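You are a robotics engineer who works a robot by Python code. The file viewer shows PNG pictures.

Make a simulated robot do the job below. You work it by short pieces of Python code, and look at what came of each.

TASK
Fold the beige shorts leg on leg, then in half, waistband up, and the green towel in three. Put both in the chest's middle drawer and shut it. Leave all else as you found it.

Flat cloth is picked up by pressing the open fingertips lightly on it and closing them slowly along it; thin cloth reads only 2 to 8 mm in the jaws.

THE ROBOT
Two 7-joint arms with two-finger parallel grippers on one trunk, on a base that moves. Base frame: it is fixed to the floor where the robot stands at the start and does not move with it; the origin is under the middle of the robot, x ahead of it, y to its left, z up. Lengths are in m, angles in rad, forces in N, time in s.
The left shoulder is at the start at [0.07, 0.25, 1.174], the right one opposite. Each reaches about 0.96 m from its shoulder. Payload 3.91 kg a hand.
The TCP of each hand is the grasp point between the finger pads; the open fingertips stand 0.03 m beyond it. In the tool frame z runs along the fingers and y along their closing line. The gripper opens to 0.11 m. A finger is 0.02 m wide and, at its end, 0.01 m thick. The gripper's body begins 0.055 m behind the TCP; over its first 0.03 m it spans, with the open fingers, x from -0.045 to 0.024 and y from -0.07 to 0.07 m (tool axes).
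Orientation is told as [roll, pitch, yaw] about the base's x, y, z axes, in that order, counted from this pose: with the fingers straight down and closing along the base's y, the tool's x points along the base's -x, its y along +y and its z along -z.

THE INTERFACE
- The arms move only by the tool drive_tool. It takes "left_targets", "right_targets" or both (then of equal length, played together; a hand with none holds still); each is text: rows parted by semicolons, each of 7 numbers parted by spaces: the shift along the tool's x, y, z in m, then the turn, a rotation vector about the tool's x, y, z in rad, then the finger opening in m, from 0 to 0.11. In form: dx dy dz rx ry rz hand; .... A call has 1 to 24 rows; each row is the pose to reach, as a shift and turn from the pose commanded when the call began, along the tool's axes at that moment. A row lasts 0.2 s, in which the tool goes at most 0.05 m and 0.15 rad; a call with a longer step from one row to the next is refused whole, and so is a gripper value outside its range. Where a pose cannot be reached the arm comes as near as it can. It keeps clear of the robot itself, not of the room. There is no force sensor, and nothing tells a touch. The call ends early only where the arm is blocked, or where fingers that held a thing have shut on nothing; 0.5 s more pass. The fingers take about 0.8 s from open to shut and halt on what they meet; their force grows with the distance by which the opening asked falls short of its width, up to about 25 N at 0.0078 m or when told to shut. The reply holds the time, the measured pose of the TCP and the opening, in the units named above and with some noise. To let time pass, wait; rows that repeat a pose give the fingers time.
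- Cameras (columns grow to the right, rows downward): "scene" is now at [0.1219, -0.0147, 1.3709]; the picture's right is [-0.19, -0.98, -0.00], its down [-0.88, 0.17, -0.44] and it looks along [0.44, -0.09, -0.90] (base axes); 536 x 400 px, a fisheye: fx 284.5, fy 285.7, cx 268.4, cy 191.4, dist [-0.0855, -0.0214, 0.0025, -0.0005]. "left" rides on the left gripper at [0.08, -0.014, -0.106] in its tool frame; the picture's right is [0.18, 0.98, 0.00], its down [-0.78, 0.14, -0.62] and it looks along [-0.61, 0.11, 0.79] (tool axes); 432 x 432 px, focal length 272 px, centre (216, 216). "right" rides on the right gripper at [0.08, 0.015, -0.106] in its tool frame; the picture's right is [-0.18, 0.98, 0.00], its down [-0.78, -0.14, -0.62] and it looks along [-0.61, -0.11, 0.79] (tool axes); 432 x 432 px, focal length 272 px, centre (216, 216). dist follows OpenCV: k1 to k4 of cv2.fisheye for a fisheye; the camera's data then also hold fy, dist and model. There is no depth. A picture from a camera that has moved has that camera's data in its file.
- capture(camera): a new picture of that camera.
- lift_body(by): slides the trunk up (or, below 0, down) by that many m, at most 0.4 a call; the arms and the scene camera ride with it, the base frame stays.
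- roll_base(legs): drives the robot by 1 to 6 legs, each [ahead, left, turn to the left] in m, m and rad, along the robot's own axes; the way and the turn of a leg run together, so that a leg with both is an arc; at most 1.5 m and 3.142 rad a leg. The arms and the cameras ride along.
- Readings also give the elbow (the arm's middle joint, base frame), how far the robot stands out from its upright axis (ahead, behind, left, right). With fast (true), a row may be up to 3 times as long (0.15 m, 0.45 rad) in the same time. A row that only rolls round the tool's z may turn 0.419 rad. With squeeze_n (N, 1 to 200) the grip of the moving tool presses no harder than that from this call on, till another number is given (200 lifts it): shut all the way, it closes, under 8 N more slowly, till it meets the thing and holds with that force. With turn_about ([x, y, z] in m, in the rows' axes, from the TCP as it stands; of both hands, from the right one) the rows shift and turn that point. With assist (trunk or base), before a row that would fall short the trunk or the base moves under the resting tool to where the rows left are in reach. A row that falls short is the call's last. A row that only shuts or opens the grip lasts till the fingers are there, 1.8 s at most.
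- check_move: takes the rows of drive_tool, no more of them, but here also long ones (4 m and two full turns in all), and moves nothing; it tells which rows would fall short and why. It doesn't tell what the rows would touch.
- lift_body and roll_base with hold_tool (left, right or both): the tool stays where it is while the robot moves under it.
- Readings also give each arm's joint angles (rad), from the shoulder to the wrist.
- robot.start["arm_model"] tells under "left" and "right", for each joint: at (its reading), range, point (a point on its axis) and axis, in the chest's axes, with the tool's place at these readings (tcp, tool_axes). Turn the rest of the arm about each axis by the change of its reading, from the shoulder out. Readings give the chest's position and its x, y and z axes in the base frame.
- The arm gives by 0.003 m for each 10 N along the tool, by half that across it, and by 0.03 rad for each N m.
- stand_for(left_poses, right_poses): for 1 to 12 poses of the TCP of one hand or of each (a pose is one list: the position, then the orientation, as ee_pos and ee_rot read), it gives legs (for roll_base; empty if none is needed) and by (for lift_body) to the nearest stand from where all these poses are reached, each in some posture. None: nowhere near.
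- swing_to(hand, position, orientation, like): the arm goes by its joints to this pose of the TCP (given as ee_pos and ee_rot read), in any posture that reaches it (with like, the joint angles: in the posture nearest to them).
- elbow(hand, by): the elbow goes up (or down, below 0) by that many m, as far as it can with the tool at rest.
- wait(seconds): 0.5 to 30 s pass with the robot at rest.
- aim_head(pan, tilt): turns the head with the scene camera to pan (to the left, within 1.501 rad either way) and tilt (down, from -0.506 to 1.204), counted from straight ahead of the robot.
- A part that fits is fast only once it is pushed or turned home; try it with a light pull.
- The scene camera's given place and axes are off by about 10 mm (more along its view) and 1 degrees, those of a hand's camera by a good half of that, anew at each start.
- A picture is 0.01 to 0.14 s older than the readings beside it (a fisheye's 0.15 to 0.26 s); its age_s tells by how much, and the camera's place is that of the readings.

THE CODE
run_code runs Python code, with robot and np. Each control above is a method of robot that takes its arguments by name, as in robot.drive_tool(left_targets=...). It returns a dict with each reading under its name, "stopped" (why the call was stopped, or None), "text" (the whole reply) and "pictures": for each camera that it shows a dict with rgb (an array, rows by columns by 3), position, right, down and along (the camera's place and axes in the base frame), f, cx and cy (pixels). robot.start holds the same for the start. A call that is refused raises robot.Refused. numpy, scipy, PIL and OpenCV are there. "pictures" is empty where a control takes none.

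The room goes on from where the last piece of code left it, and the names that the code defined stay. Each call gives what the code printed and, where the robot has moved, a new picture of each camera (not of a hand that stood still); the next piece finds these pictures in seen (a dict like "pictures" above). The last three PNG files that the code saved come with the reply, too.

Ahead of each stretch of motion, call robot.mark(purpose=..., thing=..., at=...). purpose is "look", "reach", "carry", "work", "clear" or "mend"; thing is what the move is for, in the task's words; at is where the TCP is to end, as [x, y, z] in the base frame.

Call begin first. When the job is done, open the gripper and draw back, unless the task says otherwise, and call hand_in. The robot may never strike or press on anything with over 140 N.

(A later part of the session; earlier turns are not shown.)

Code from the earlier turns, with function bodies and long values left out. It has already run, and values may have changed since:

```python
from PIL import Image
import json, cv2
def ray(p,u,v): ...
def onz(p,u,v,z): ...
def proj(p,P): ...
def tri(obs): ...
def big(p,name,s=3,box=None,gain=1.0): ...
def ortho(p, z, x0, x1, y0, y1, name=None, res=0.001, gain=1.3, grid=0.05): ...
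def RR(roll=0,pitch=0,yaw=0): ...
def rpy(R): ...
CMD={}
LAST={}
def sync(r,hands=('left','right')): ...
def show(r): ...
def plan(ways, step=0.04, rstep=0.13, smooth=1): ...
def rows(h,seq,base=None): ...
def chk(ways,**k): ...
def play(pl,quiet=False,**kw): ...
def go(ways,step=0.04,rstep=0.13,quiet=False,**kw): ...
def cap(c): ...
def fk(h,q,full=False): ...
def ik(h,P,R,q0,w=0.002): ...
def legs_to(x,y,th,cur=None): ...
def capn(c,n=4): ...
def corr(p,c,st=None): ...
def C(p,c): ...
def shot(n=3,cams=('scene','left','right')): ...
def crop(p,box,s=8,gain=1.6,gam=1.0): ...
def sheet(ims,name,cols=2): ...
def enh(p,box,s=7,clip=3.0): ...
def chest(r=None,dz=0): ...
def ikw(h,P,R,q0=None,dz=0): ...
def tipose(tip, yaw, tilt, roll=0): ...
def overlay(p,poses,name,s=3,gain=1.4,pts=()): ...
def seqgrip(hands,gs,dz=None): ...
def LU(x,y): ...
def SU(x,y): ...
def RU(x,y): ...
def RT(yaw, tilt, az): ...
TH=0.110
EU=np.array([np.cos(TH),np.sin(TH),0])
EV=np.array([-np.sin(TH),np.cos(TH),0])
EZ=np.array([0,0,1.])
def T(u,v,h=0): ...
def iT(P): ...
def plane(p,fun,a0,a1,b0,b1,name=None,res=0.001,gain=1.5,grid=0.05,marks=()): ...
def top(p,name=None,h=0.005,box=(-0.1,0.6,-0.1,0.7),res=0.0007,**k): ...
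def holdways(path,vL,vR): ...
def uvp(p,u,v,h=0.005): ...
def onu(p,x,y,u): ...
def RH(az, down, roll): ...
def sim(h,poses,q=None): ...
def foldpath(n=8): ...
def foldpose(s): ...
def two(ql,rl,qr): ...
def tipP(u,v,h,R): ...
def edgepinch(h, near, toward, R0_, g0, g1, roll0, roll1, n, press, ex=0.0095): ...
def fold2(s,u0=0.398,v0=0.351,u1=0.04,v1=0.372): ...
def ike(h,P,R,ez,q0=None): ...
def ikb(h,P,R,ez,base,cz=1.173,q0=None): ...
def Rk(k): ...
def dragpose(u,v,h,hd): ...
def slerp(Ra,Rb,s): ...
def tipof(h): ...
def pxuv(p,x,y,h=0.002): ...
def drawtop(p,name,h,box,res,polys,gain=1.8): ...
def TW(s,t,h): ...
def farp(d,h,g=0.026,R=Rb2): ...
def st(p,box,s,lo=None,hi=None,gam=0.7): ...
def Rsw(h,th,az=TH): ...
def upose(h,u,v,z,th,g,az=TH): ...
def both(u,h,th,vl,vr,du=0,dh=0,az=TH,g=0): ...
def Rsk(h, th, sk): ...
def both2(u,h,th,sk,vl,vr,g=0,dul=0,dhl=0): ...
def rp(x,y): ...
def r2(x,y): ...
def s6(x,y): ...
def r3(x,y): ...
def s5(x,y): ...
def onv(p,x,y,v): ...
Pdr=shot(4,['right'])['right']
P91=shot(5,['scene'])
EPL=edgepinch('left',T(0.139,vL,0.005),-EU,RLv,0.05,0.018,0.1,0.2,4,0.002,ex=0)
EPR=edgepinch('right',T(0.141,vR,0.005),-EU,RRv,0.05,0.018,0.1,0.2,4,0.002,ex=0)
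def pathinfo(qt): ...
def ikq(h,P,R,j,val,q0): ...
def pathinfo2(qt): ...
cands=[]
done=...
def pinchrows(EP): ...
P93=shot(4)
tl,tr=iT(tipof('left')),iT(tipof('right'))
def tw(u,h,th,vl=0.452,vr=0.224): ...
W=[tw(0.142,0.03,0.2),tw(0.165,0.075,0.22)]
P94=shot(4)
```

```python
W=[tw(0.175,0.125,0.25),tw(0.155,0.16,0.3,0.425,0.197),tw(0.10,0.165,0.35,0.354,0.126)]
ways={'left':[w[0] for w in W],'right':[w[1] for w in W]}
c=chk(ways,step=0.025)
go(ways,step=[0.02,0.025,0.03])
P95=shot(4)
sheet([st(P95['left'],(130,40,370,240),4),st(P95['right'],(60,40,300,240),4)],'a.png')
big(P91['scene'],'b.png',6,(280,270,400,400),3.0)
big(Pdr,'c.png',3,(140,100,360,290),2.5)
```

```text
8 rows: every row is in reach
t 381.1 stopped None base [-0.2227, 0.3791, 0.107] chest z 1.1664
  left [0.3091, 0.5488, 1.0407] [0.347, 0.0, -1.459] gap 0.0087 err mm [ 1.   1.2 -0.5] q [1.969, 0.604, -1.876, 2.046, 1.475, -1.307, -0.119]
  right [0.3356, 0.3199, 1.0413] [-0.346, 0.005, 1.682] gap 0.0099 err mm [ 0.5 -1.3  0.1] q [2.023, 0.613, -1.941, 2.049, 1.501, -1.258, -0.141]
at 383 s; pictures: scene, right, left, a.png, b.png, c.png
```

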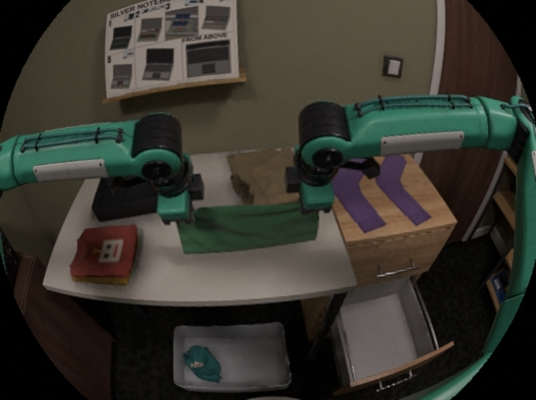

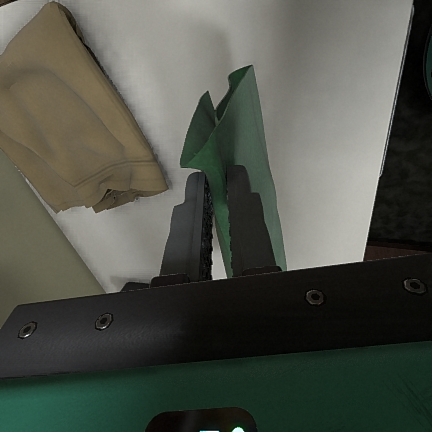

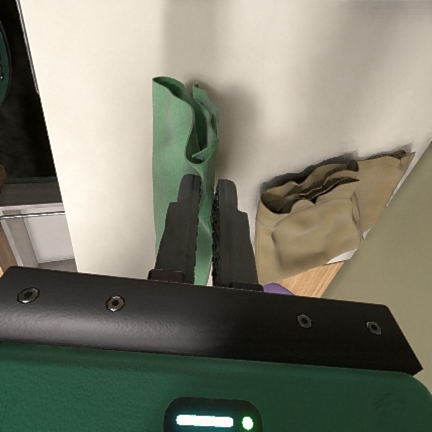

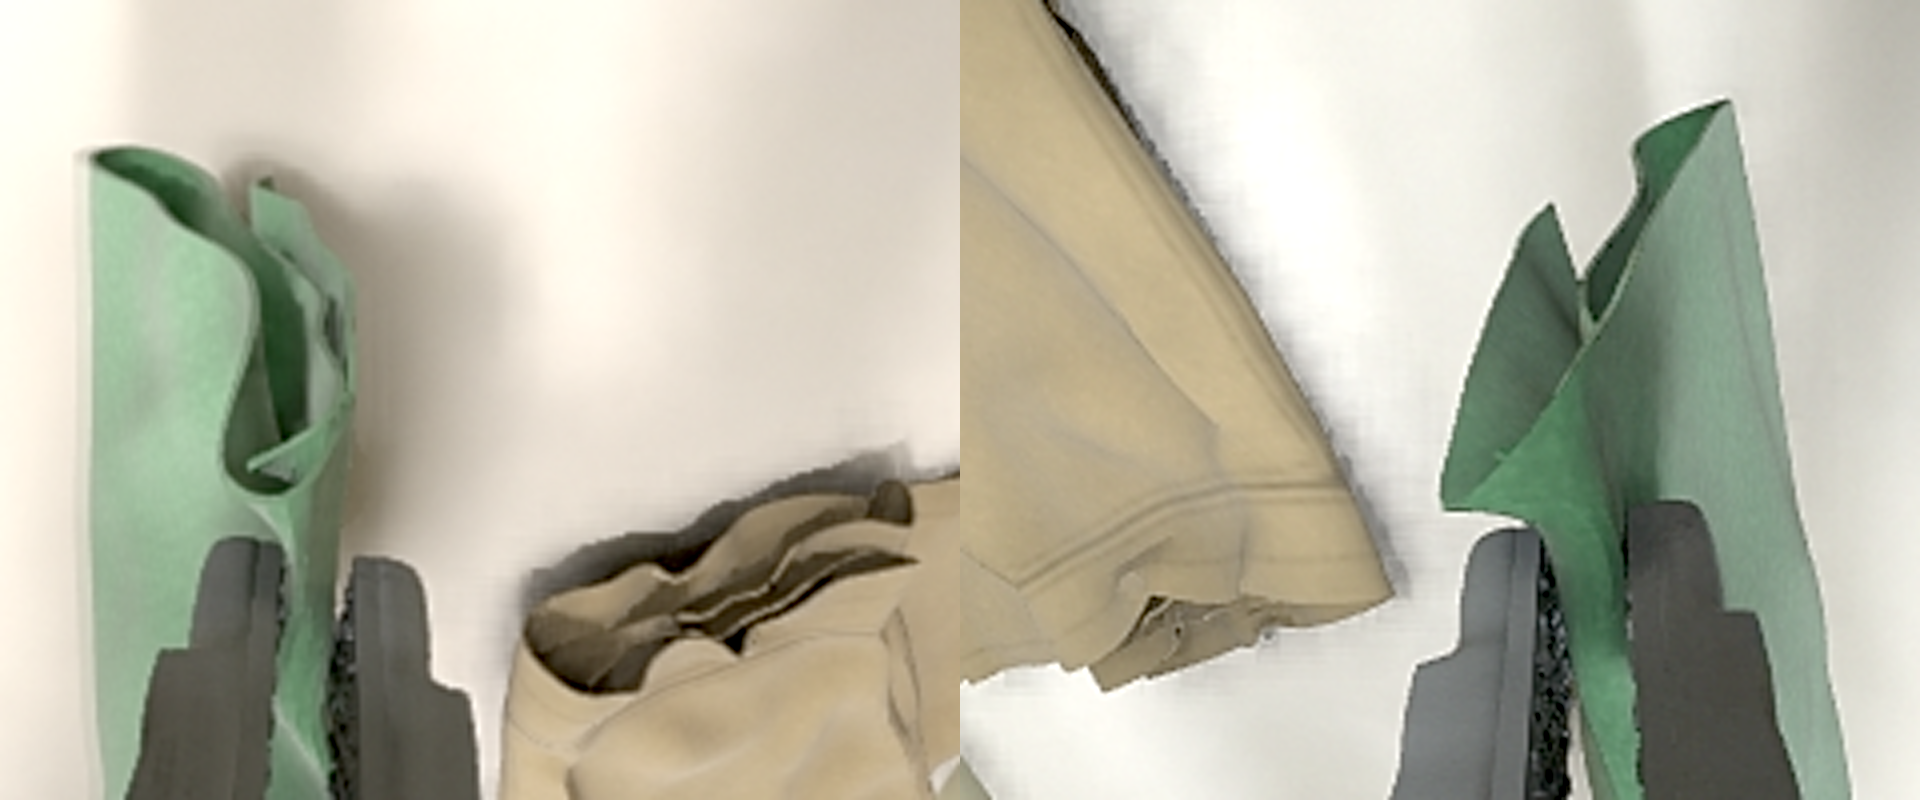

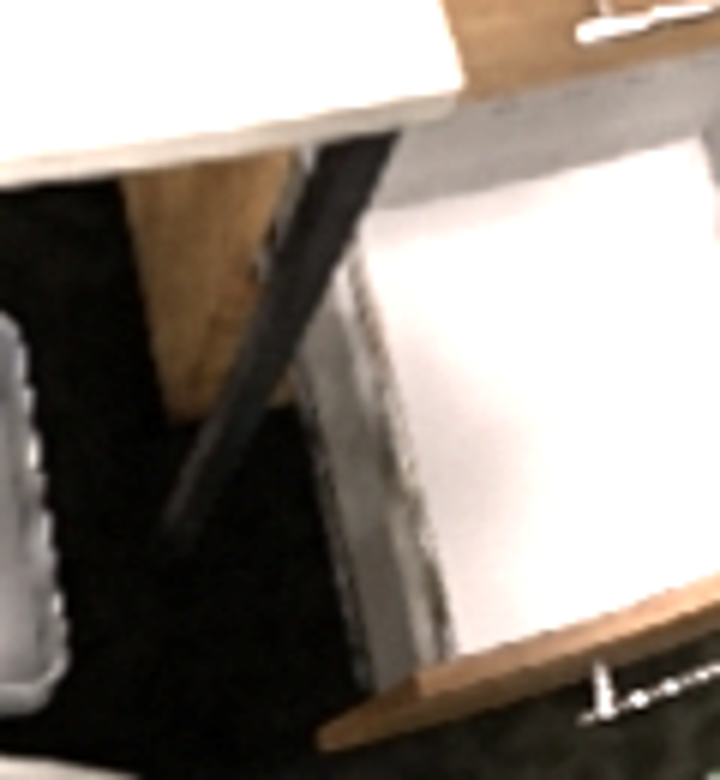

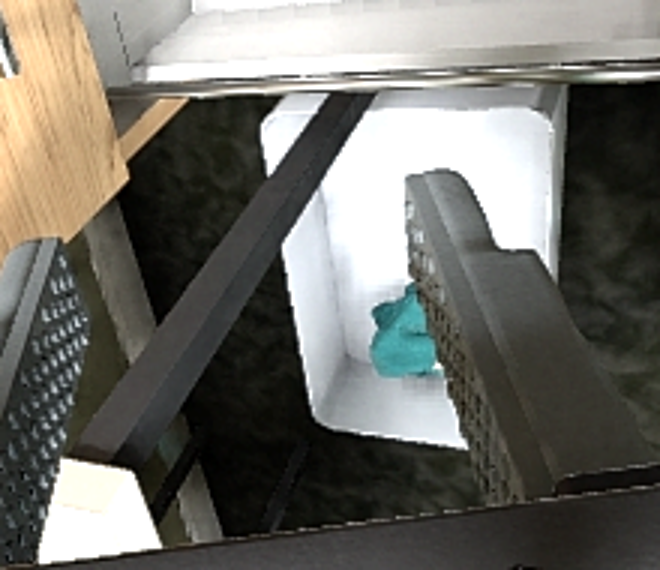

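```python
ps=P91['scene']
print('leg foot',pxuv(ps,280+178/6,270+552/6,-0.848))
for q in [(398,135),(355,245),(290,365),(235,465)]:
    d=ray(ps,280+q[0]/6-.5,270+q[1]/6-.5); o=iT(np.array(ps['position'])); dd=np.array([d@EU,d@EV,d[2]])
    print([np.round(o+dd*(uu-o[0])/dd[0],3) for uu in (0.02,0.045)])
for q in [(140,463),(290,225),(372,97)]:
    print('right cam', [onv(Pdr,140+q[0]/3-.5,100+q[1]/3-.5,vv) for vv in (0.02,0.05)])
for nm,a,b in [('L',(154,79),(184,253)),('R',(252,65),(317,237))]:
    X,e=tri([(P95['left' if nm=='L' else 'right'],*a),(P95['scene'],*b)]); print(nm,np.round(iT(X),3),e)
def base_uv(): 
    k=[k for k in LAST if 'base' in k]; return k
print(base_uv())
B1=T(-0.60,0.12,0); B2=T(-0.60,-0.215,0)
l1=[float(x) for x in legs_to(B1[0],B1[1],TH)]; print(l1)
r=robot.roll_base(legs=[l1,[0.0,-0.335,0.0]]); sync(r,('left','right')); show(r); CMD['left'][2]=CMD['right'][2]=0
r=robot.aim_head(pan=0.0,tilt=0.9); LAST.update({k:v for k,v in r.items() if k!='pictures'})
print(iT(tipof('left')),iT(tipof('right')))
```

```text
leg foot [ 0.0323  0.0072 -0.848 ]
[array([ 0.02 ,  0.009, -0.072]), array([ 0.045, -0.009, -0.12 ])]
[array([ 0.02 ,  0.005, -0.183]), array([ 0.045, -0.013, -0.24 ])]
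[array([ 0.02 ,  0.009, -0.345]), array([ 0.045, -0.009, -0.414])]
[array([ 0.02 ,  0.011, -0.539]), array([ 0.045, -0.006, -0.623])]
right cam [array([ 0.011,  0.02 , -0.05 ]), array([ 0.033,  0.05 , -0.074])]
right cam [array([ 0.01 ,  0.02 , -0.265]), array([ 0.031,  0.05 , -0.313])]
right cam [array([ 0.007,  0.02 , -0.465]), array([ 0.028,  0.05 , -0.536])]
L [0.086 0.387 0.064] [array([0.3, 0.4]), array([-0.1,  0.1])]
R [0.102 0.086 0.065] [array([-0.1,  0.1]), array([0., 0.])]
[]
[-0.14122835347309778, -0.1252258050001712, 0.0030000000000000027]
t 386.7 stopped None base [-0.3164, -0.0888, 0.103] chest z 1.1663
  left [0.2166, 0.0763, 1.0412] [0.349, 0.002, -1.468] gap 0.0087 err mm [0. 0. 0.] q [1.969, 0.604, -1.876, 2.049, 1.473, -1.307, -0.117]
  right [0.2415, -0.1514, 1.0415] [-0.353, 0.004, 1.675] gap 0.0099 err mm [0. 0. 0.] q [2.025, 0.611, -1.943, 2.054, 1.492, -1.257, -0.133]
[-0.0447 -0.1044  0.165 ] [-0.0449 -0.3336  0.1654]
at 388 s; pictures: scene, right, left
```

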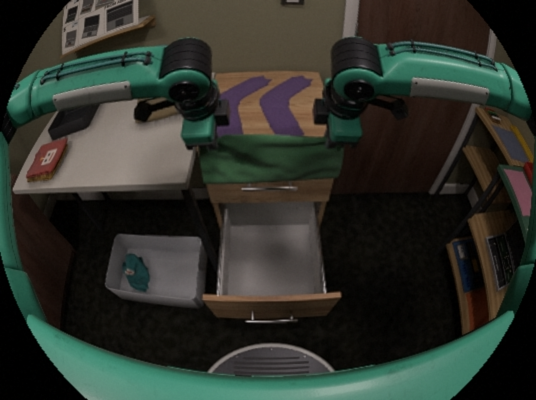

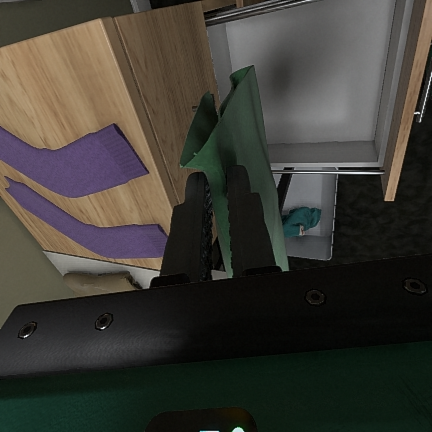

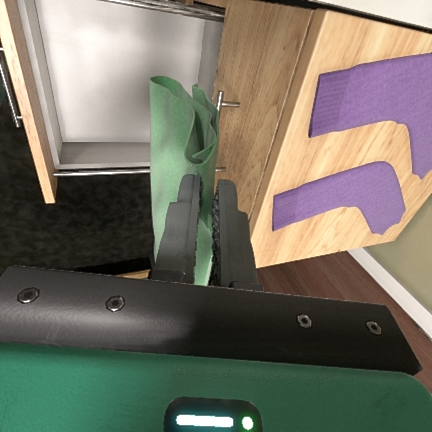

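```python
P96=shot(5)
ps,pl_,pr=P96['scene'],P96['left'],P96['right']
def drawpts(p,polys,name,s,box=None,gain=2.0):
    im=cv2.resize(np.clip(p['rgb'].astype(float)*gain,0,255).astype(np.uint8),None,fx=s,fy=s,interpolation=cv2.INTER_CUBIC)
    for poly,col in polys:
        poly=np.array(poly); pts=np.vstack([np.linspace(poly[i],poly[i+1],8) for i in range(len(poly)-1)])
        cv2.polylines(im,[((proj(p,pts)+0.5)*s).astype(np.int32)],False,col,1)
    im=Image.fromarray(im)
    if box: im=im.crop([b*s for b in box])
    im.save(name); return im
FL=-0.497
def drawerpolys():
    return [([T(-0.196,-0.05,FL),T(0.17,-0.05,FL),T(0.17,-0.38,FL),T(-0.196,-0.38,FL),T(-0.196,-0.05,FL)],(255,0,0)),
     ([T(-0.226,-0.006,-0.28),T(-0.226,-0.423,-0.28),T(-0.208,-0.423,-0.28),T(-0.208,-0.006,-0.28),T(-0.226,-0.006,-0.28)],(0,255,255)),
     ([T(-0.208,-0.043,-0.338),T(0.17,-0.043,-0.338)],(255,255,0)),([T(-0.208,-0.386,-0.338),T(0.17,-0.386,-0.338)],(255,255,0)),
     ([T(0.09,-0.13,-0.151),T(0.09,-0.296,-0.151)],(255,0,255))]
cam=[]
for h,sg in (('left',-1),('right',1)):
    P,R=CMD[h][:2]; cam.append(([P+R@[x,sg*0.015,z] for x,z in [(0.065,-0.09),(0.105,-0.09),(0.105,-0.14),(0.065,-0.14),(0.065,-0.09)]],(255,0,0)))
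drawpts(ps,drawerpolys()+cam,'a.png',4,(120,40,420,340),2.4)
sheet([drawpts(pl_,drawerpolys(),'b.png',3,(0,0,280,240),1.2),drawpts(pr,drawerpolys(),'b.png',3,(152,0,432,240),1.8)],'b.png')
```

```text
at 388 s; pictures: a.png, b.png
```

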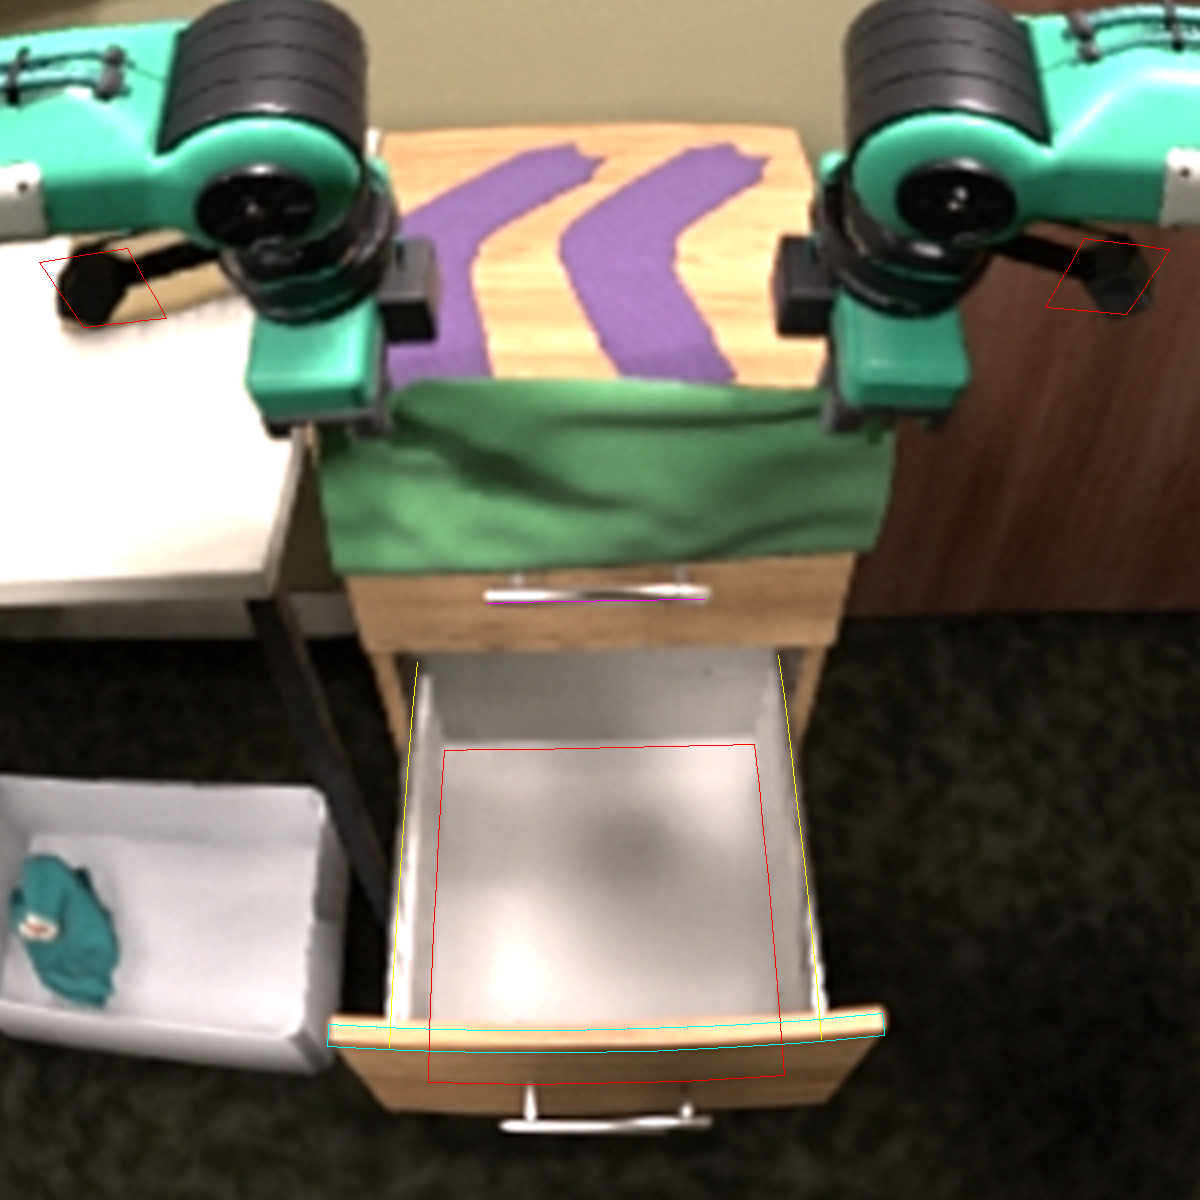

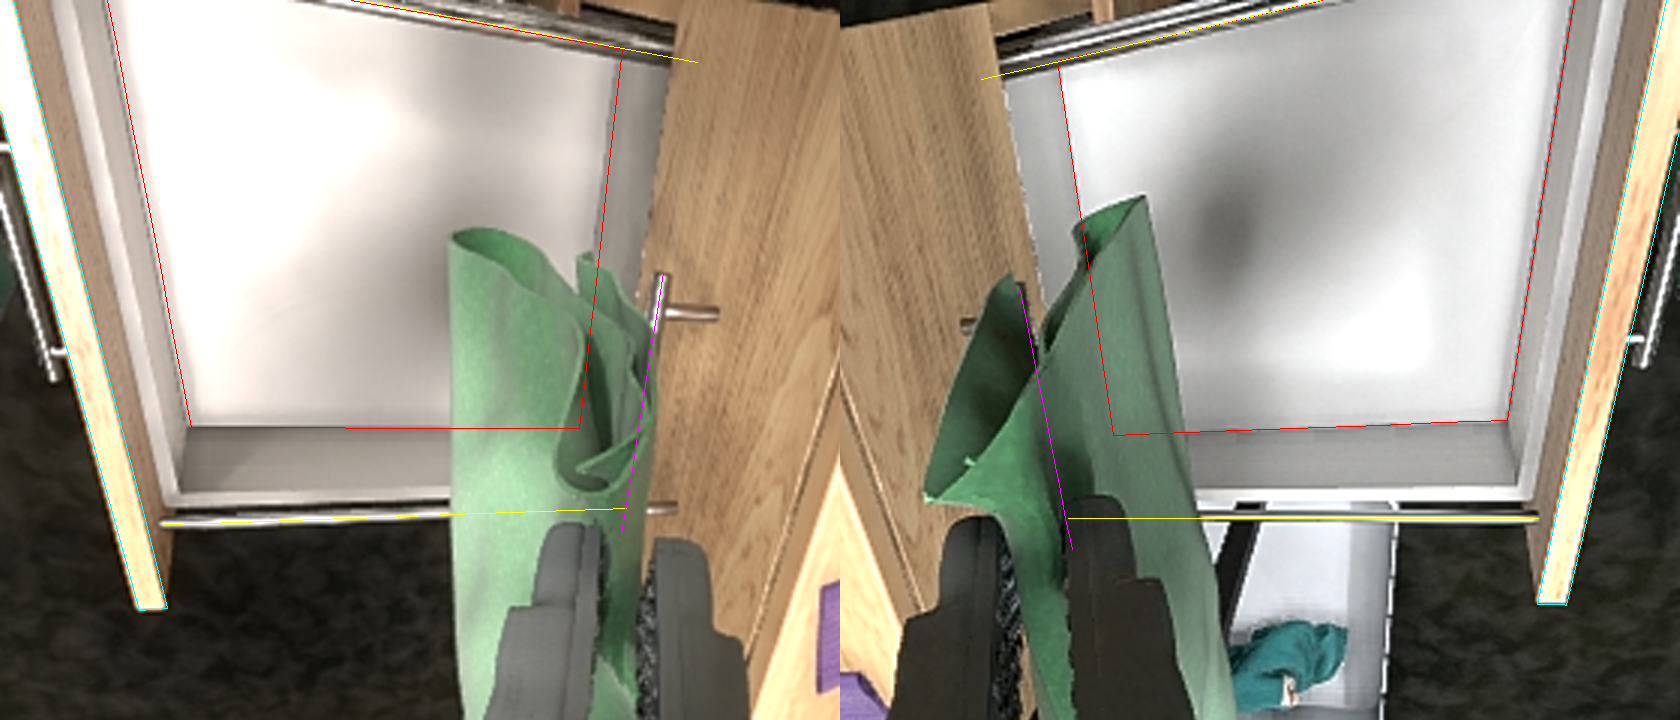

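```python
robot.mark(purpose='carry',thing='green towel',at=[float(x) for x in T(0.035,-0.3255,-0.41)])
r=robot.lift_body(by=-0.25); sync(r,('left','right')); show(r); CMD['left'][2]=CMD['right'][2]=0
def dw(u,h,th,sk=-0.12,g=0): return both2(u,h,th,sk,-0.0985,-0.3265,g)
W=[dw(-0.03,-0.17,0.38,-0.06),dw(-0.005,-0.26,0.45),dw(0.06,-0.35,0.65),dw(0.12,-0.383,0.76)]
ways={'left':[w[0] for w in W],'right':[w[1] for w in W]}
for h in ways: sim(h,[w[:2] for w in ways[h]]+[dw(0.05,-0.436,0.38)[h=='right'][:2]])
c=chk(ways,step=0.03)
```

```text
t 391.8 stopped None base [-0.3164, -0.0888, 0.103] chest z 0.9158
  left [0.216, 0.0768, 0.7913] [0.351, 0.001, -1.468] gap 0.0087 err mm [0. 0. 0.] q [1.972, 0.602, -1.876, 2.047, 1.475, -1.307, -0.119]
  right [0.2417, -0.1502, 0.7925] [-0.353, 0.004, 1.675] gap 0.0099 err mm [0. 0. 0.] q [2.026, 0.609, -1.943, 2.051, 1.496, -1.257, -0.136]
left [ 1.84  0.54 -1.98  2.01  1.27 -1.26 -0.02] 0.0 elbow [-0.19  0.23  0.15] wrist [-0.11 -0.11  0.03]
left [ 1.69  0.46 -2.08  1.9   1.03 -1.22  0.09] 0.0 elbow [-0.17  0.2   0.1 ] wrist [-0.1  -0.12 -0.06]
left [ 1.51  0.38 -2.15  1.67  0.67 -1.11  0.23] 0.0 elbow [-0.15  0.17  0.03] wrist [-0.07 -0.12 -0.18]
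left [ 1.42  0.31 -2.16  1.45  0.55 -1.01  0.26] 0.0 elbow [-0.15  0.14 -0.  ] wrist [-0.03 -0.12 -0.22]
left [ 1.38  0.32 -2.12  1.43  0.96 -0.99 -0.06] 0.0 elbow [-0.15  0.15 -0.02] wrist [-0.03 -0.12 -0.23]
right [ 1.89  0.53 -2.04  2.    1.29 -1.2  -0.03] 0.0 elbow [-0.2  -0.65  0.17] wrist [-0.11 -0.31  0.03]
right [ 1.73  0.44 -2.13  1.9   1.05 -1.17  0.1 ] 0.0 elbow [-0.17 -0.62  0.12] wrist [-0.1  -0.3  -0.06]
right [ 1.53  0.36 -2.19  1.67  0.69 -1.07  0.24] 0.0 elbow [-0.16 -0.59  0.04] wrist [-0.07 -0.3  -0.18]
right [ 1.45  0.29 -2.2   1.44  0.56 -0.98  0.28] 0.0 elbow [-0.15 -0.56  0.01] wrist [-0.03 -0.3  -0.22]
right [ 1.41  0.3  -2.16  1.43  0.99 -0.95 -0.06] 0.0 elbow [-0.16 -0.57 -0.01] wrist [-0.03 -0.3  -0.23]
13 rows: every row is in reach
at 392 s; pictures: scene, right, left
```

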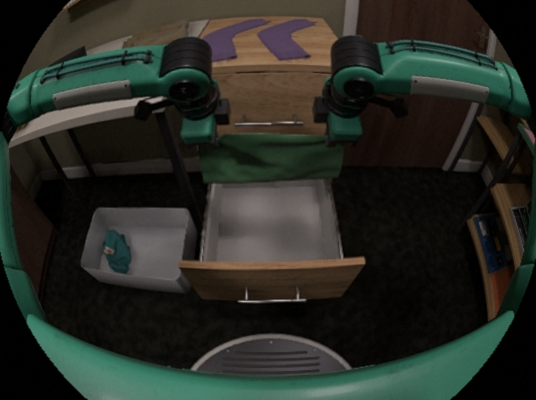

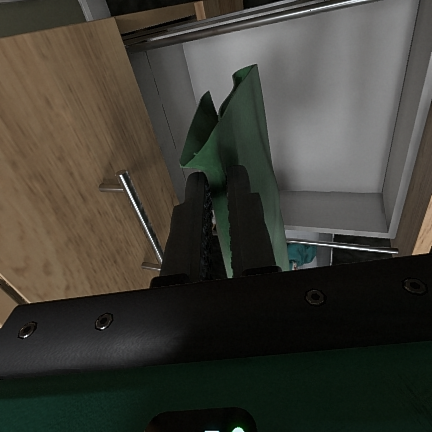

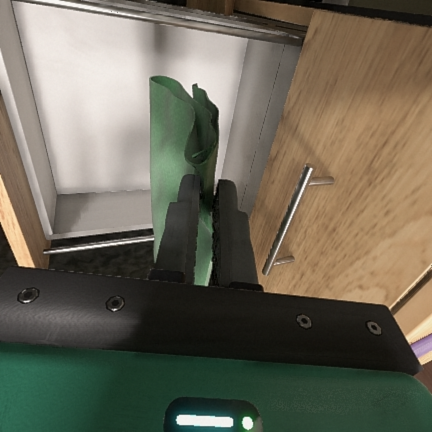

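```python
go(ways,step=[0.035,0.035,0.03,0.022])
P97=shot(4)
sheet([st(P97['left'],(60,20,360,260),3),st(P97['right'],(72,20,372,260),3)],'a.png')
big(P97['scene'],'b.png',5,(170,120,380,290),2.5)
```

```text
t 394.8 stopped None base [-0.3164, -0.0888, 0.103] chest z 0.9156
  left [0.37, 0.0958, 0.4865] [0.761, 0.089, -1.38] gap 0.0087 err mm [ 0.1  0.3 -0.1] q [1.431, 0.314, -2.169, 1.464, 0.546, -1.014, 0.262]
  right [0.3932, -0.1243, 0.4859] [-0.761, 0.086, 1.597] gap 0.0099 err mm [-0.9 -0.4 -0.7] q [1.422, 0.314, -2.155, 1.457, 0.538, -1.009, 0.248]
at 396 s; pictures: scene, right, left, a.png, b.png
```

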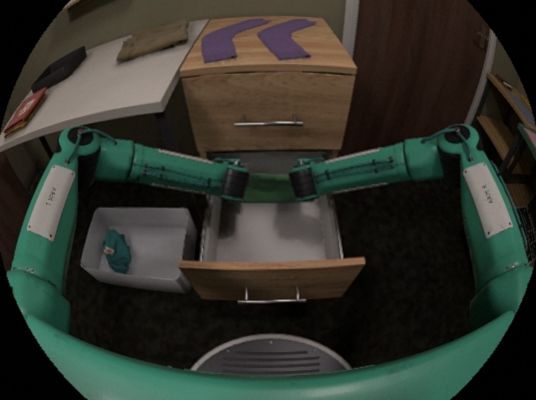

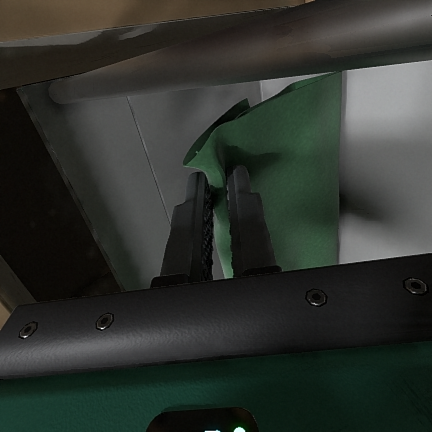

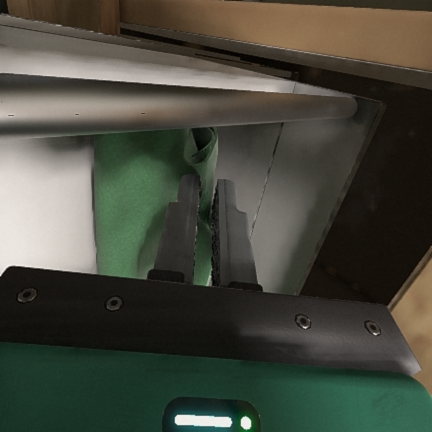

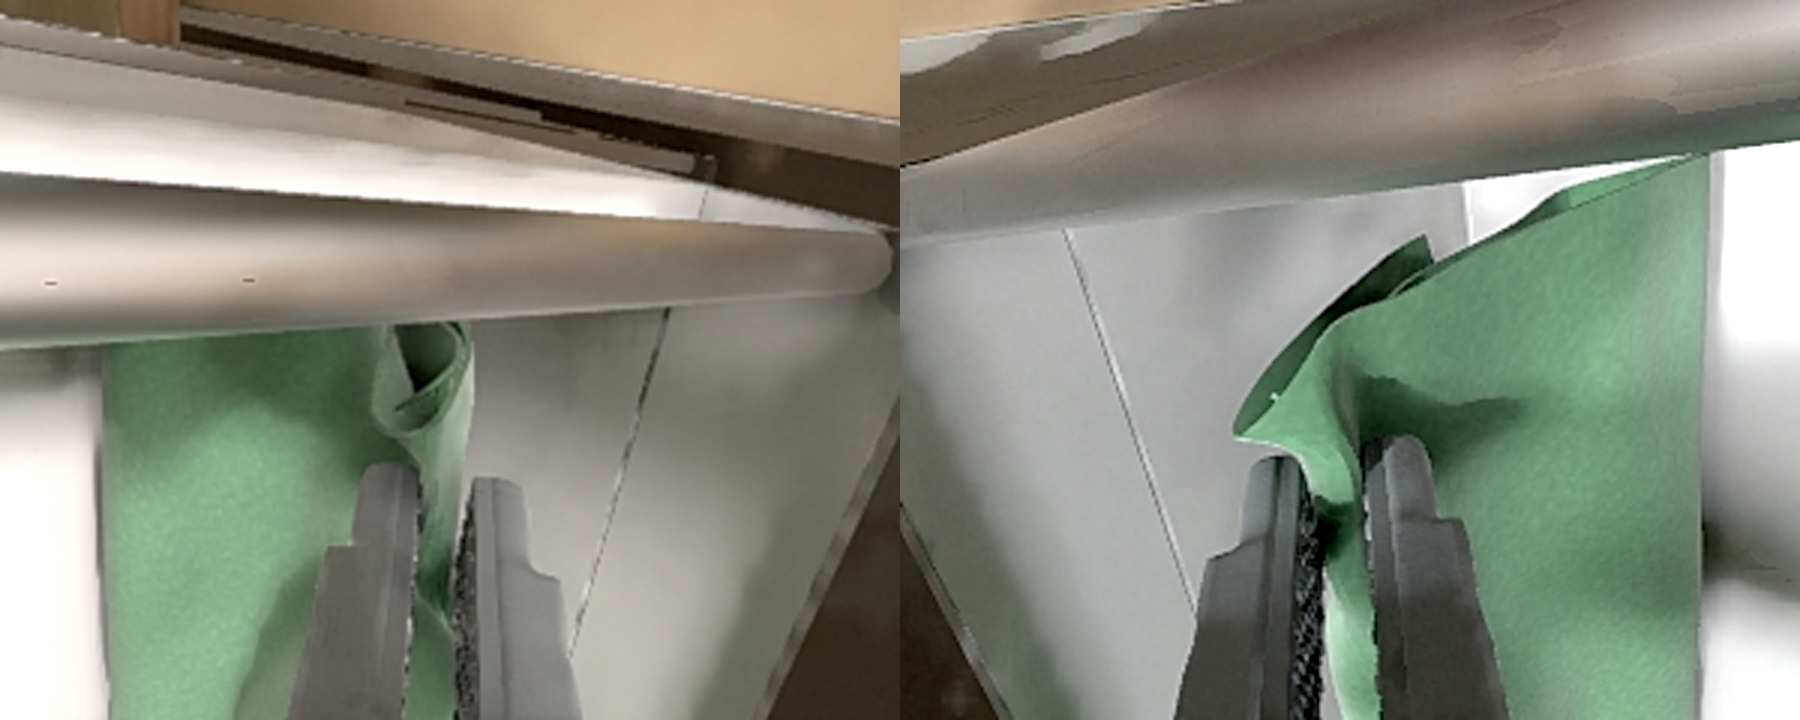

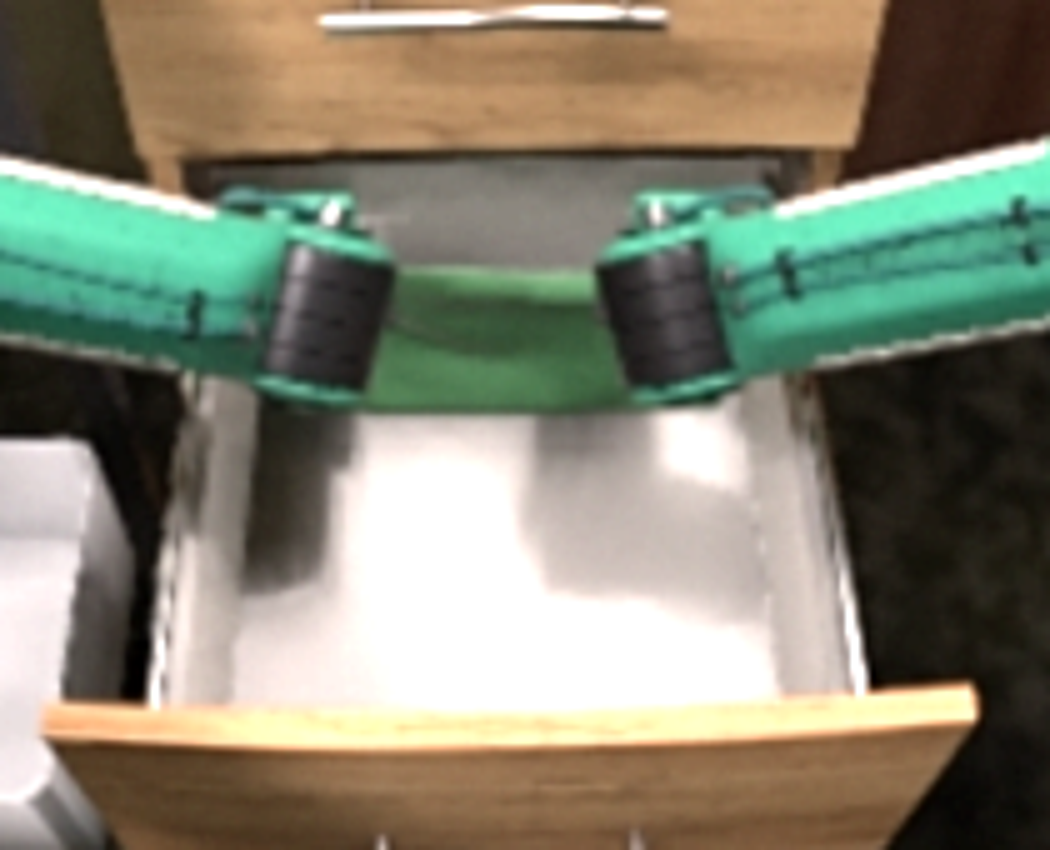

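```python
for h in (FL,FL+0.01,FL+0.02):
    print(round(h,3),pxuv(P97['right'],341,150,h),pxuv(P97['right'],342,72,h),pxuv(P97['left'],95,180,h),pxuv(P97['scene'],270,202,h))
print(np.round(iT(np.array(P97['right']['position'])),3),np.round(iT(np.array(P97['left']['position'])),3))
```

```text
-0.497 [ 0.1012 -0.3072 -0.497 ] [ 0.1025 -0.3615 -0.497 ] [ 0.1046 -0.1386 -0.497 ] [ 0.1124 -0.2175 -0.497 ]
-0.487 [ 0.0969 -0.3112 -0.487 ] [ 0.0982 -0.3629 -0.487 ] [ 0.1004 -0.1335 -0.487 ] [ 0.1051 -0.2174 -0.487 ]
-0.477 [ 0.0927 -0.3152 -0.477 ] [ 0.0939 -0.3642 -0.477 ] [ 0.0963 -0.1283 -0.477 ] [ 0.0977 -0.2173 -0.477 ]
[ 0.015 -0.389 -0.293] [ 0.017 -0.03  -0.285]
at 396 s; pictures: none, as the robot has not moved
```

```python
W=[dw(0.112,-0.394,0.70),dw(0.088,-0.406,0.6),dw(0.058,-0.423,0.46),dw(0.03,-0.438,0.3)]
ways={'left':[w[0] for w in W],'right':[w[1] for w in W]}
for w in W:
    for h,k,sg in (('left',0,-1),('right',1,1)):
        P,R=w[k][:2]; pts=np.array([iT(P+R@[x,sg*0.015+y,z]) for x in (0.07,0.1) for y in (-0.02,0.02) for z in (-0.09,-0.135)]); print(h,'cam low',round(pts[:,2].min(),3),end=' | ')
    print()
c=chk(ways,step=0.014)
go(ways,step=0.014)
P98=shot(4)
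sheet([st(P98['left'],(90,60,390,300),3),st(P98['right'],(42,60,342,300),3)],'a.png')
big(P98['scene'],'b.png',5,(170,120,380,290),2.5)
```

```text
left cam low -0.319 | right cam low -0.319 | 
left cam low -0.321 | right cam low -0.321 | 
left cam low -0.324 | right cam low -0.324 | 
left cam low -0.327 | right cam low -0.327 | 
7 rows: every row is in reach
t 398.8 stopped None base [-0.3164, -0.0888, 0.103] chest z 0.9156
  left [0.2924, 0.0888, 0.438] [0.304, 0.115, -1.426] gap 0.0084 err mm [ 0.3  1.8 -0.5] q [1.419, 0.319, -2.166, 1.47, 1.068, -0.976, -0.082]
  right [0.3158, -0.1329, 0.4378] [-0.302, 0.115, 1.646] gap 0.0099 err mm [-0.5 -0.4 -0.7] q [1.41, 0.316, -2.152, 1.461, 1.065, -0.981, -0.101]
at 399 s; pictures: scene, right, left, a.png, b.png
```

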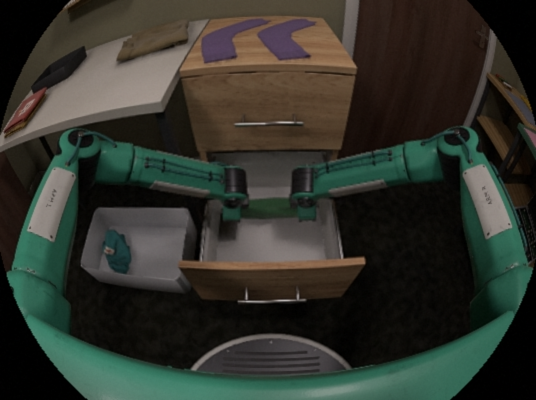

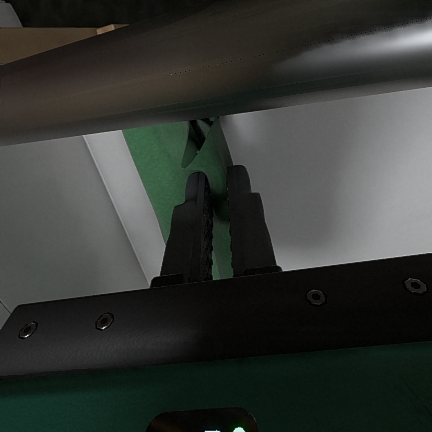

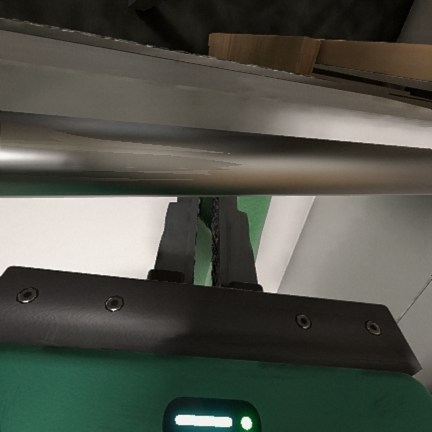

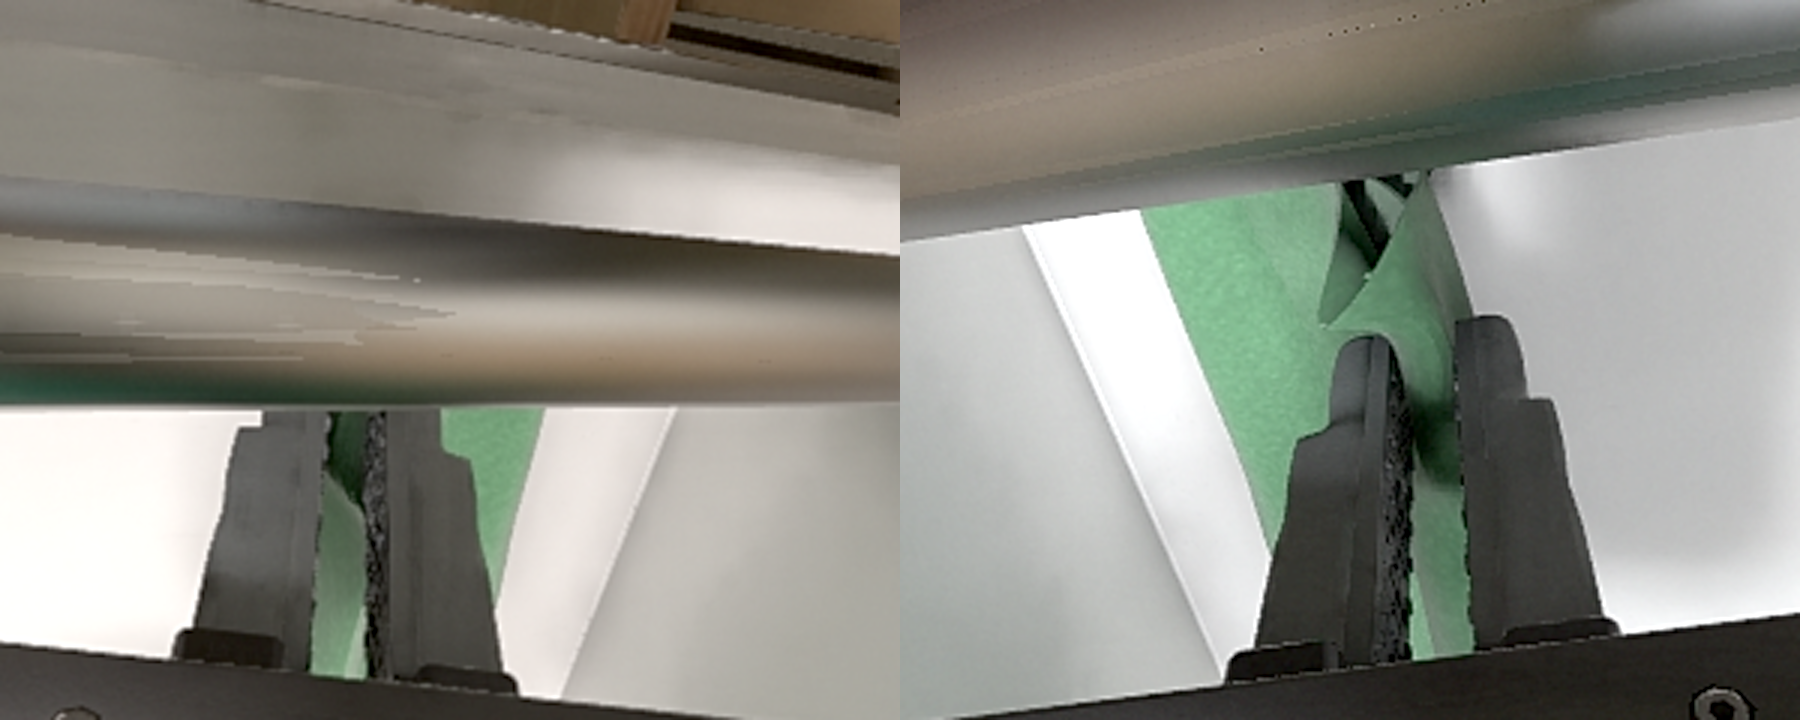

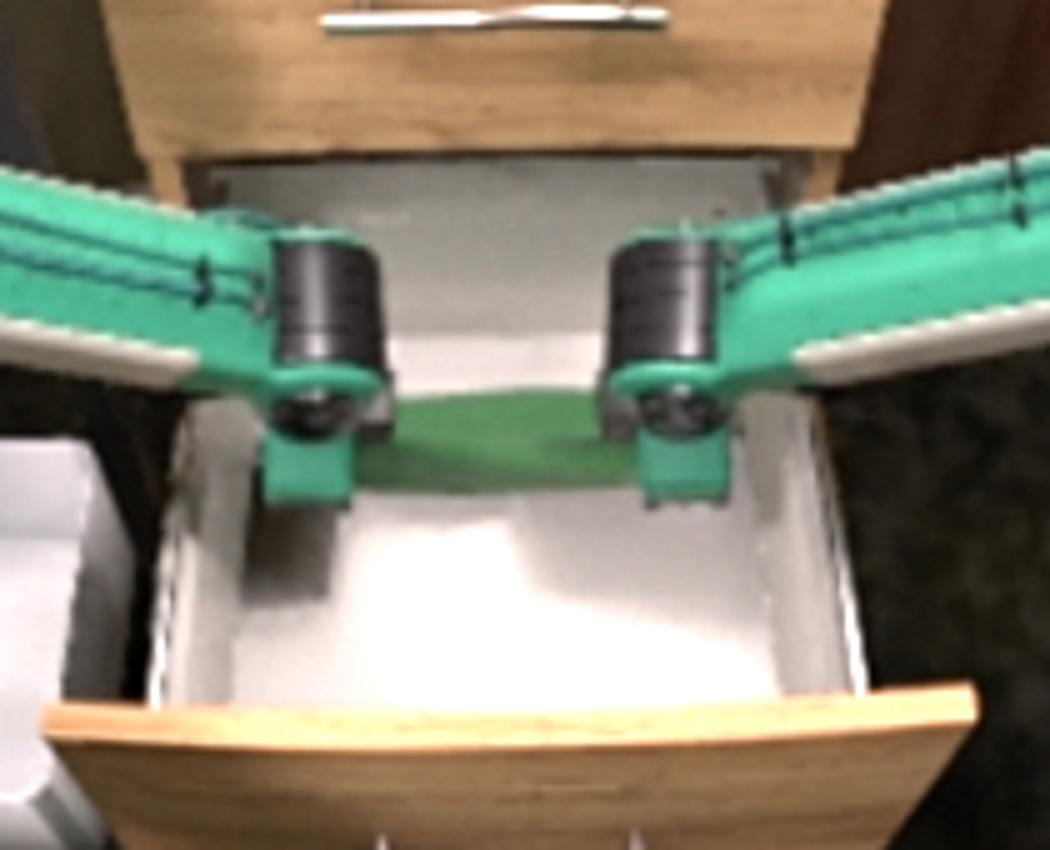

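```python
print('far edge',pxuv(P98['right'],122,130,FL+0.005),pxuv(P98['right'],166,245,FL+0.005),pxuv(P98['left'],271,197,FL+0.005),pxuv(P98['scene'],271,197.5,FL+0.005))
seq=[dw(0.02,-0.44,0.26),dw(0.012,-0.441,0.22),dw(0.002,-0.441,0.2,g=0.03),dw(-0.012,-0.44,0.2,g=0.034),dw(-0.028,-0.436,0.2,g=0.034)]
play({'left':[s[0] for s in seq],'right':[s[1] for s in seq]},quiet=True)
robot.mark(purpose='clear',thing='green towel',at=[float(x) for x in T(-0.07,-0.33,-0.17)])
W=[dw(-0.045,-0.40,0.22,-0.1,0.034),dw(-0.065,-0.30,0.28,0,0.04),dw(-0.07,-0.2,0.35,0.05,0.045)]
go({'left':[w[0] for w in W],'right':[w[1] for w in W]},step=[0.025,0.04,0.04])
P99=shot(5)
sheet([st(P99['left'],(60,0,360,300),3),st(P99['right'],(72,0,372,300),3)],'a.png')
big(P99['scene'],'b.png',5,(170,120,380,290),2.5)
```

```text
far edge [ 0.1244 -0.352  -0.492 ] [ 0.1224 -0.2368 -0.492 ] [ 0.1149 -0.132  -0.492 ] [ 0.1276 -0.2211 -0.492 ]
t 403.2 stopped None base [-0.3164, -0.0888, 0.103] chest z 0.9151
  left [0.1909, 0.0819, 0.6763] [0.349, -0.051, -1.475] gap 0.0461 err mm [0.2 1.  0.2] q [1.808, 0.625, -2.014, 2.131, 1.197, -1.15, 0.04]
  right [0.2159, -0.1477, 0.6752] [-0.351, -0.047, 1.695] gap 0.0455 err mm [-0.1  1.  -0.9] q [1.798, 0.616, -2.005, 2.124, 1.192, -1.154, 0.026]
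at 403 s; pictures: scene, right, left, a.png, b.png
```

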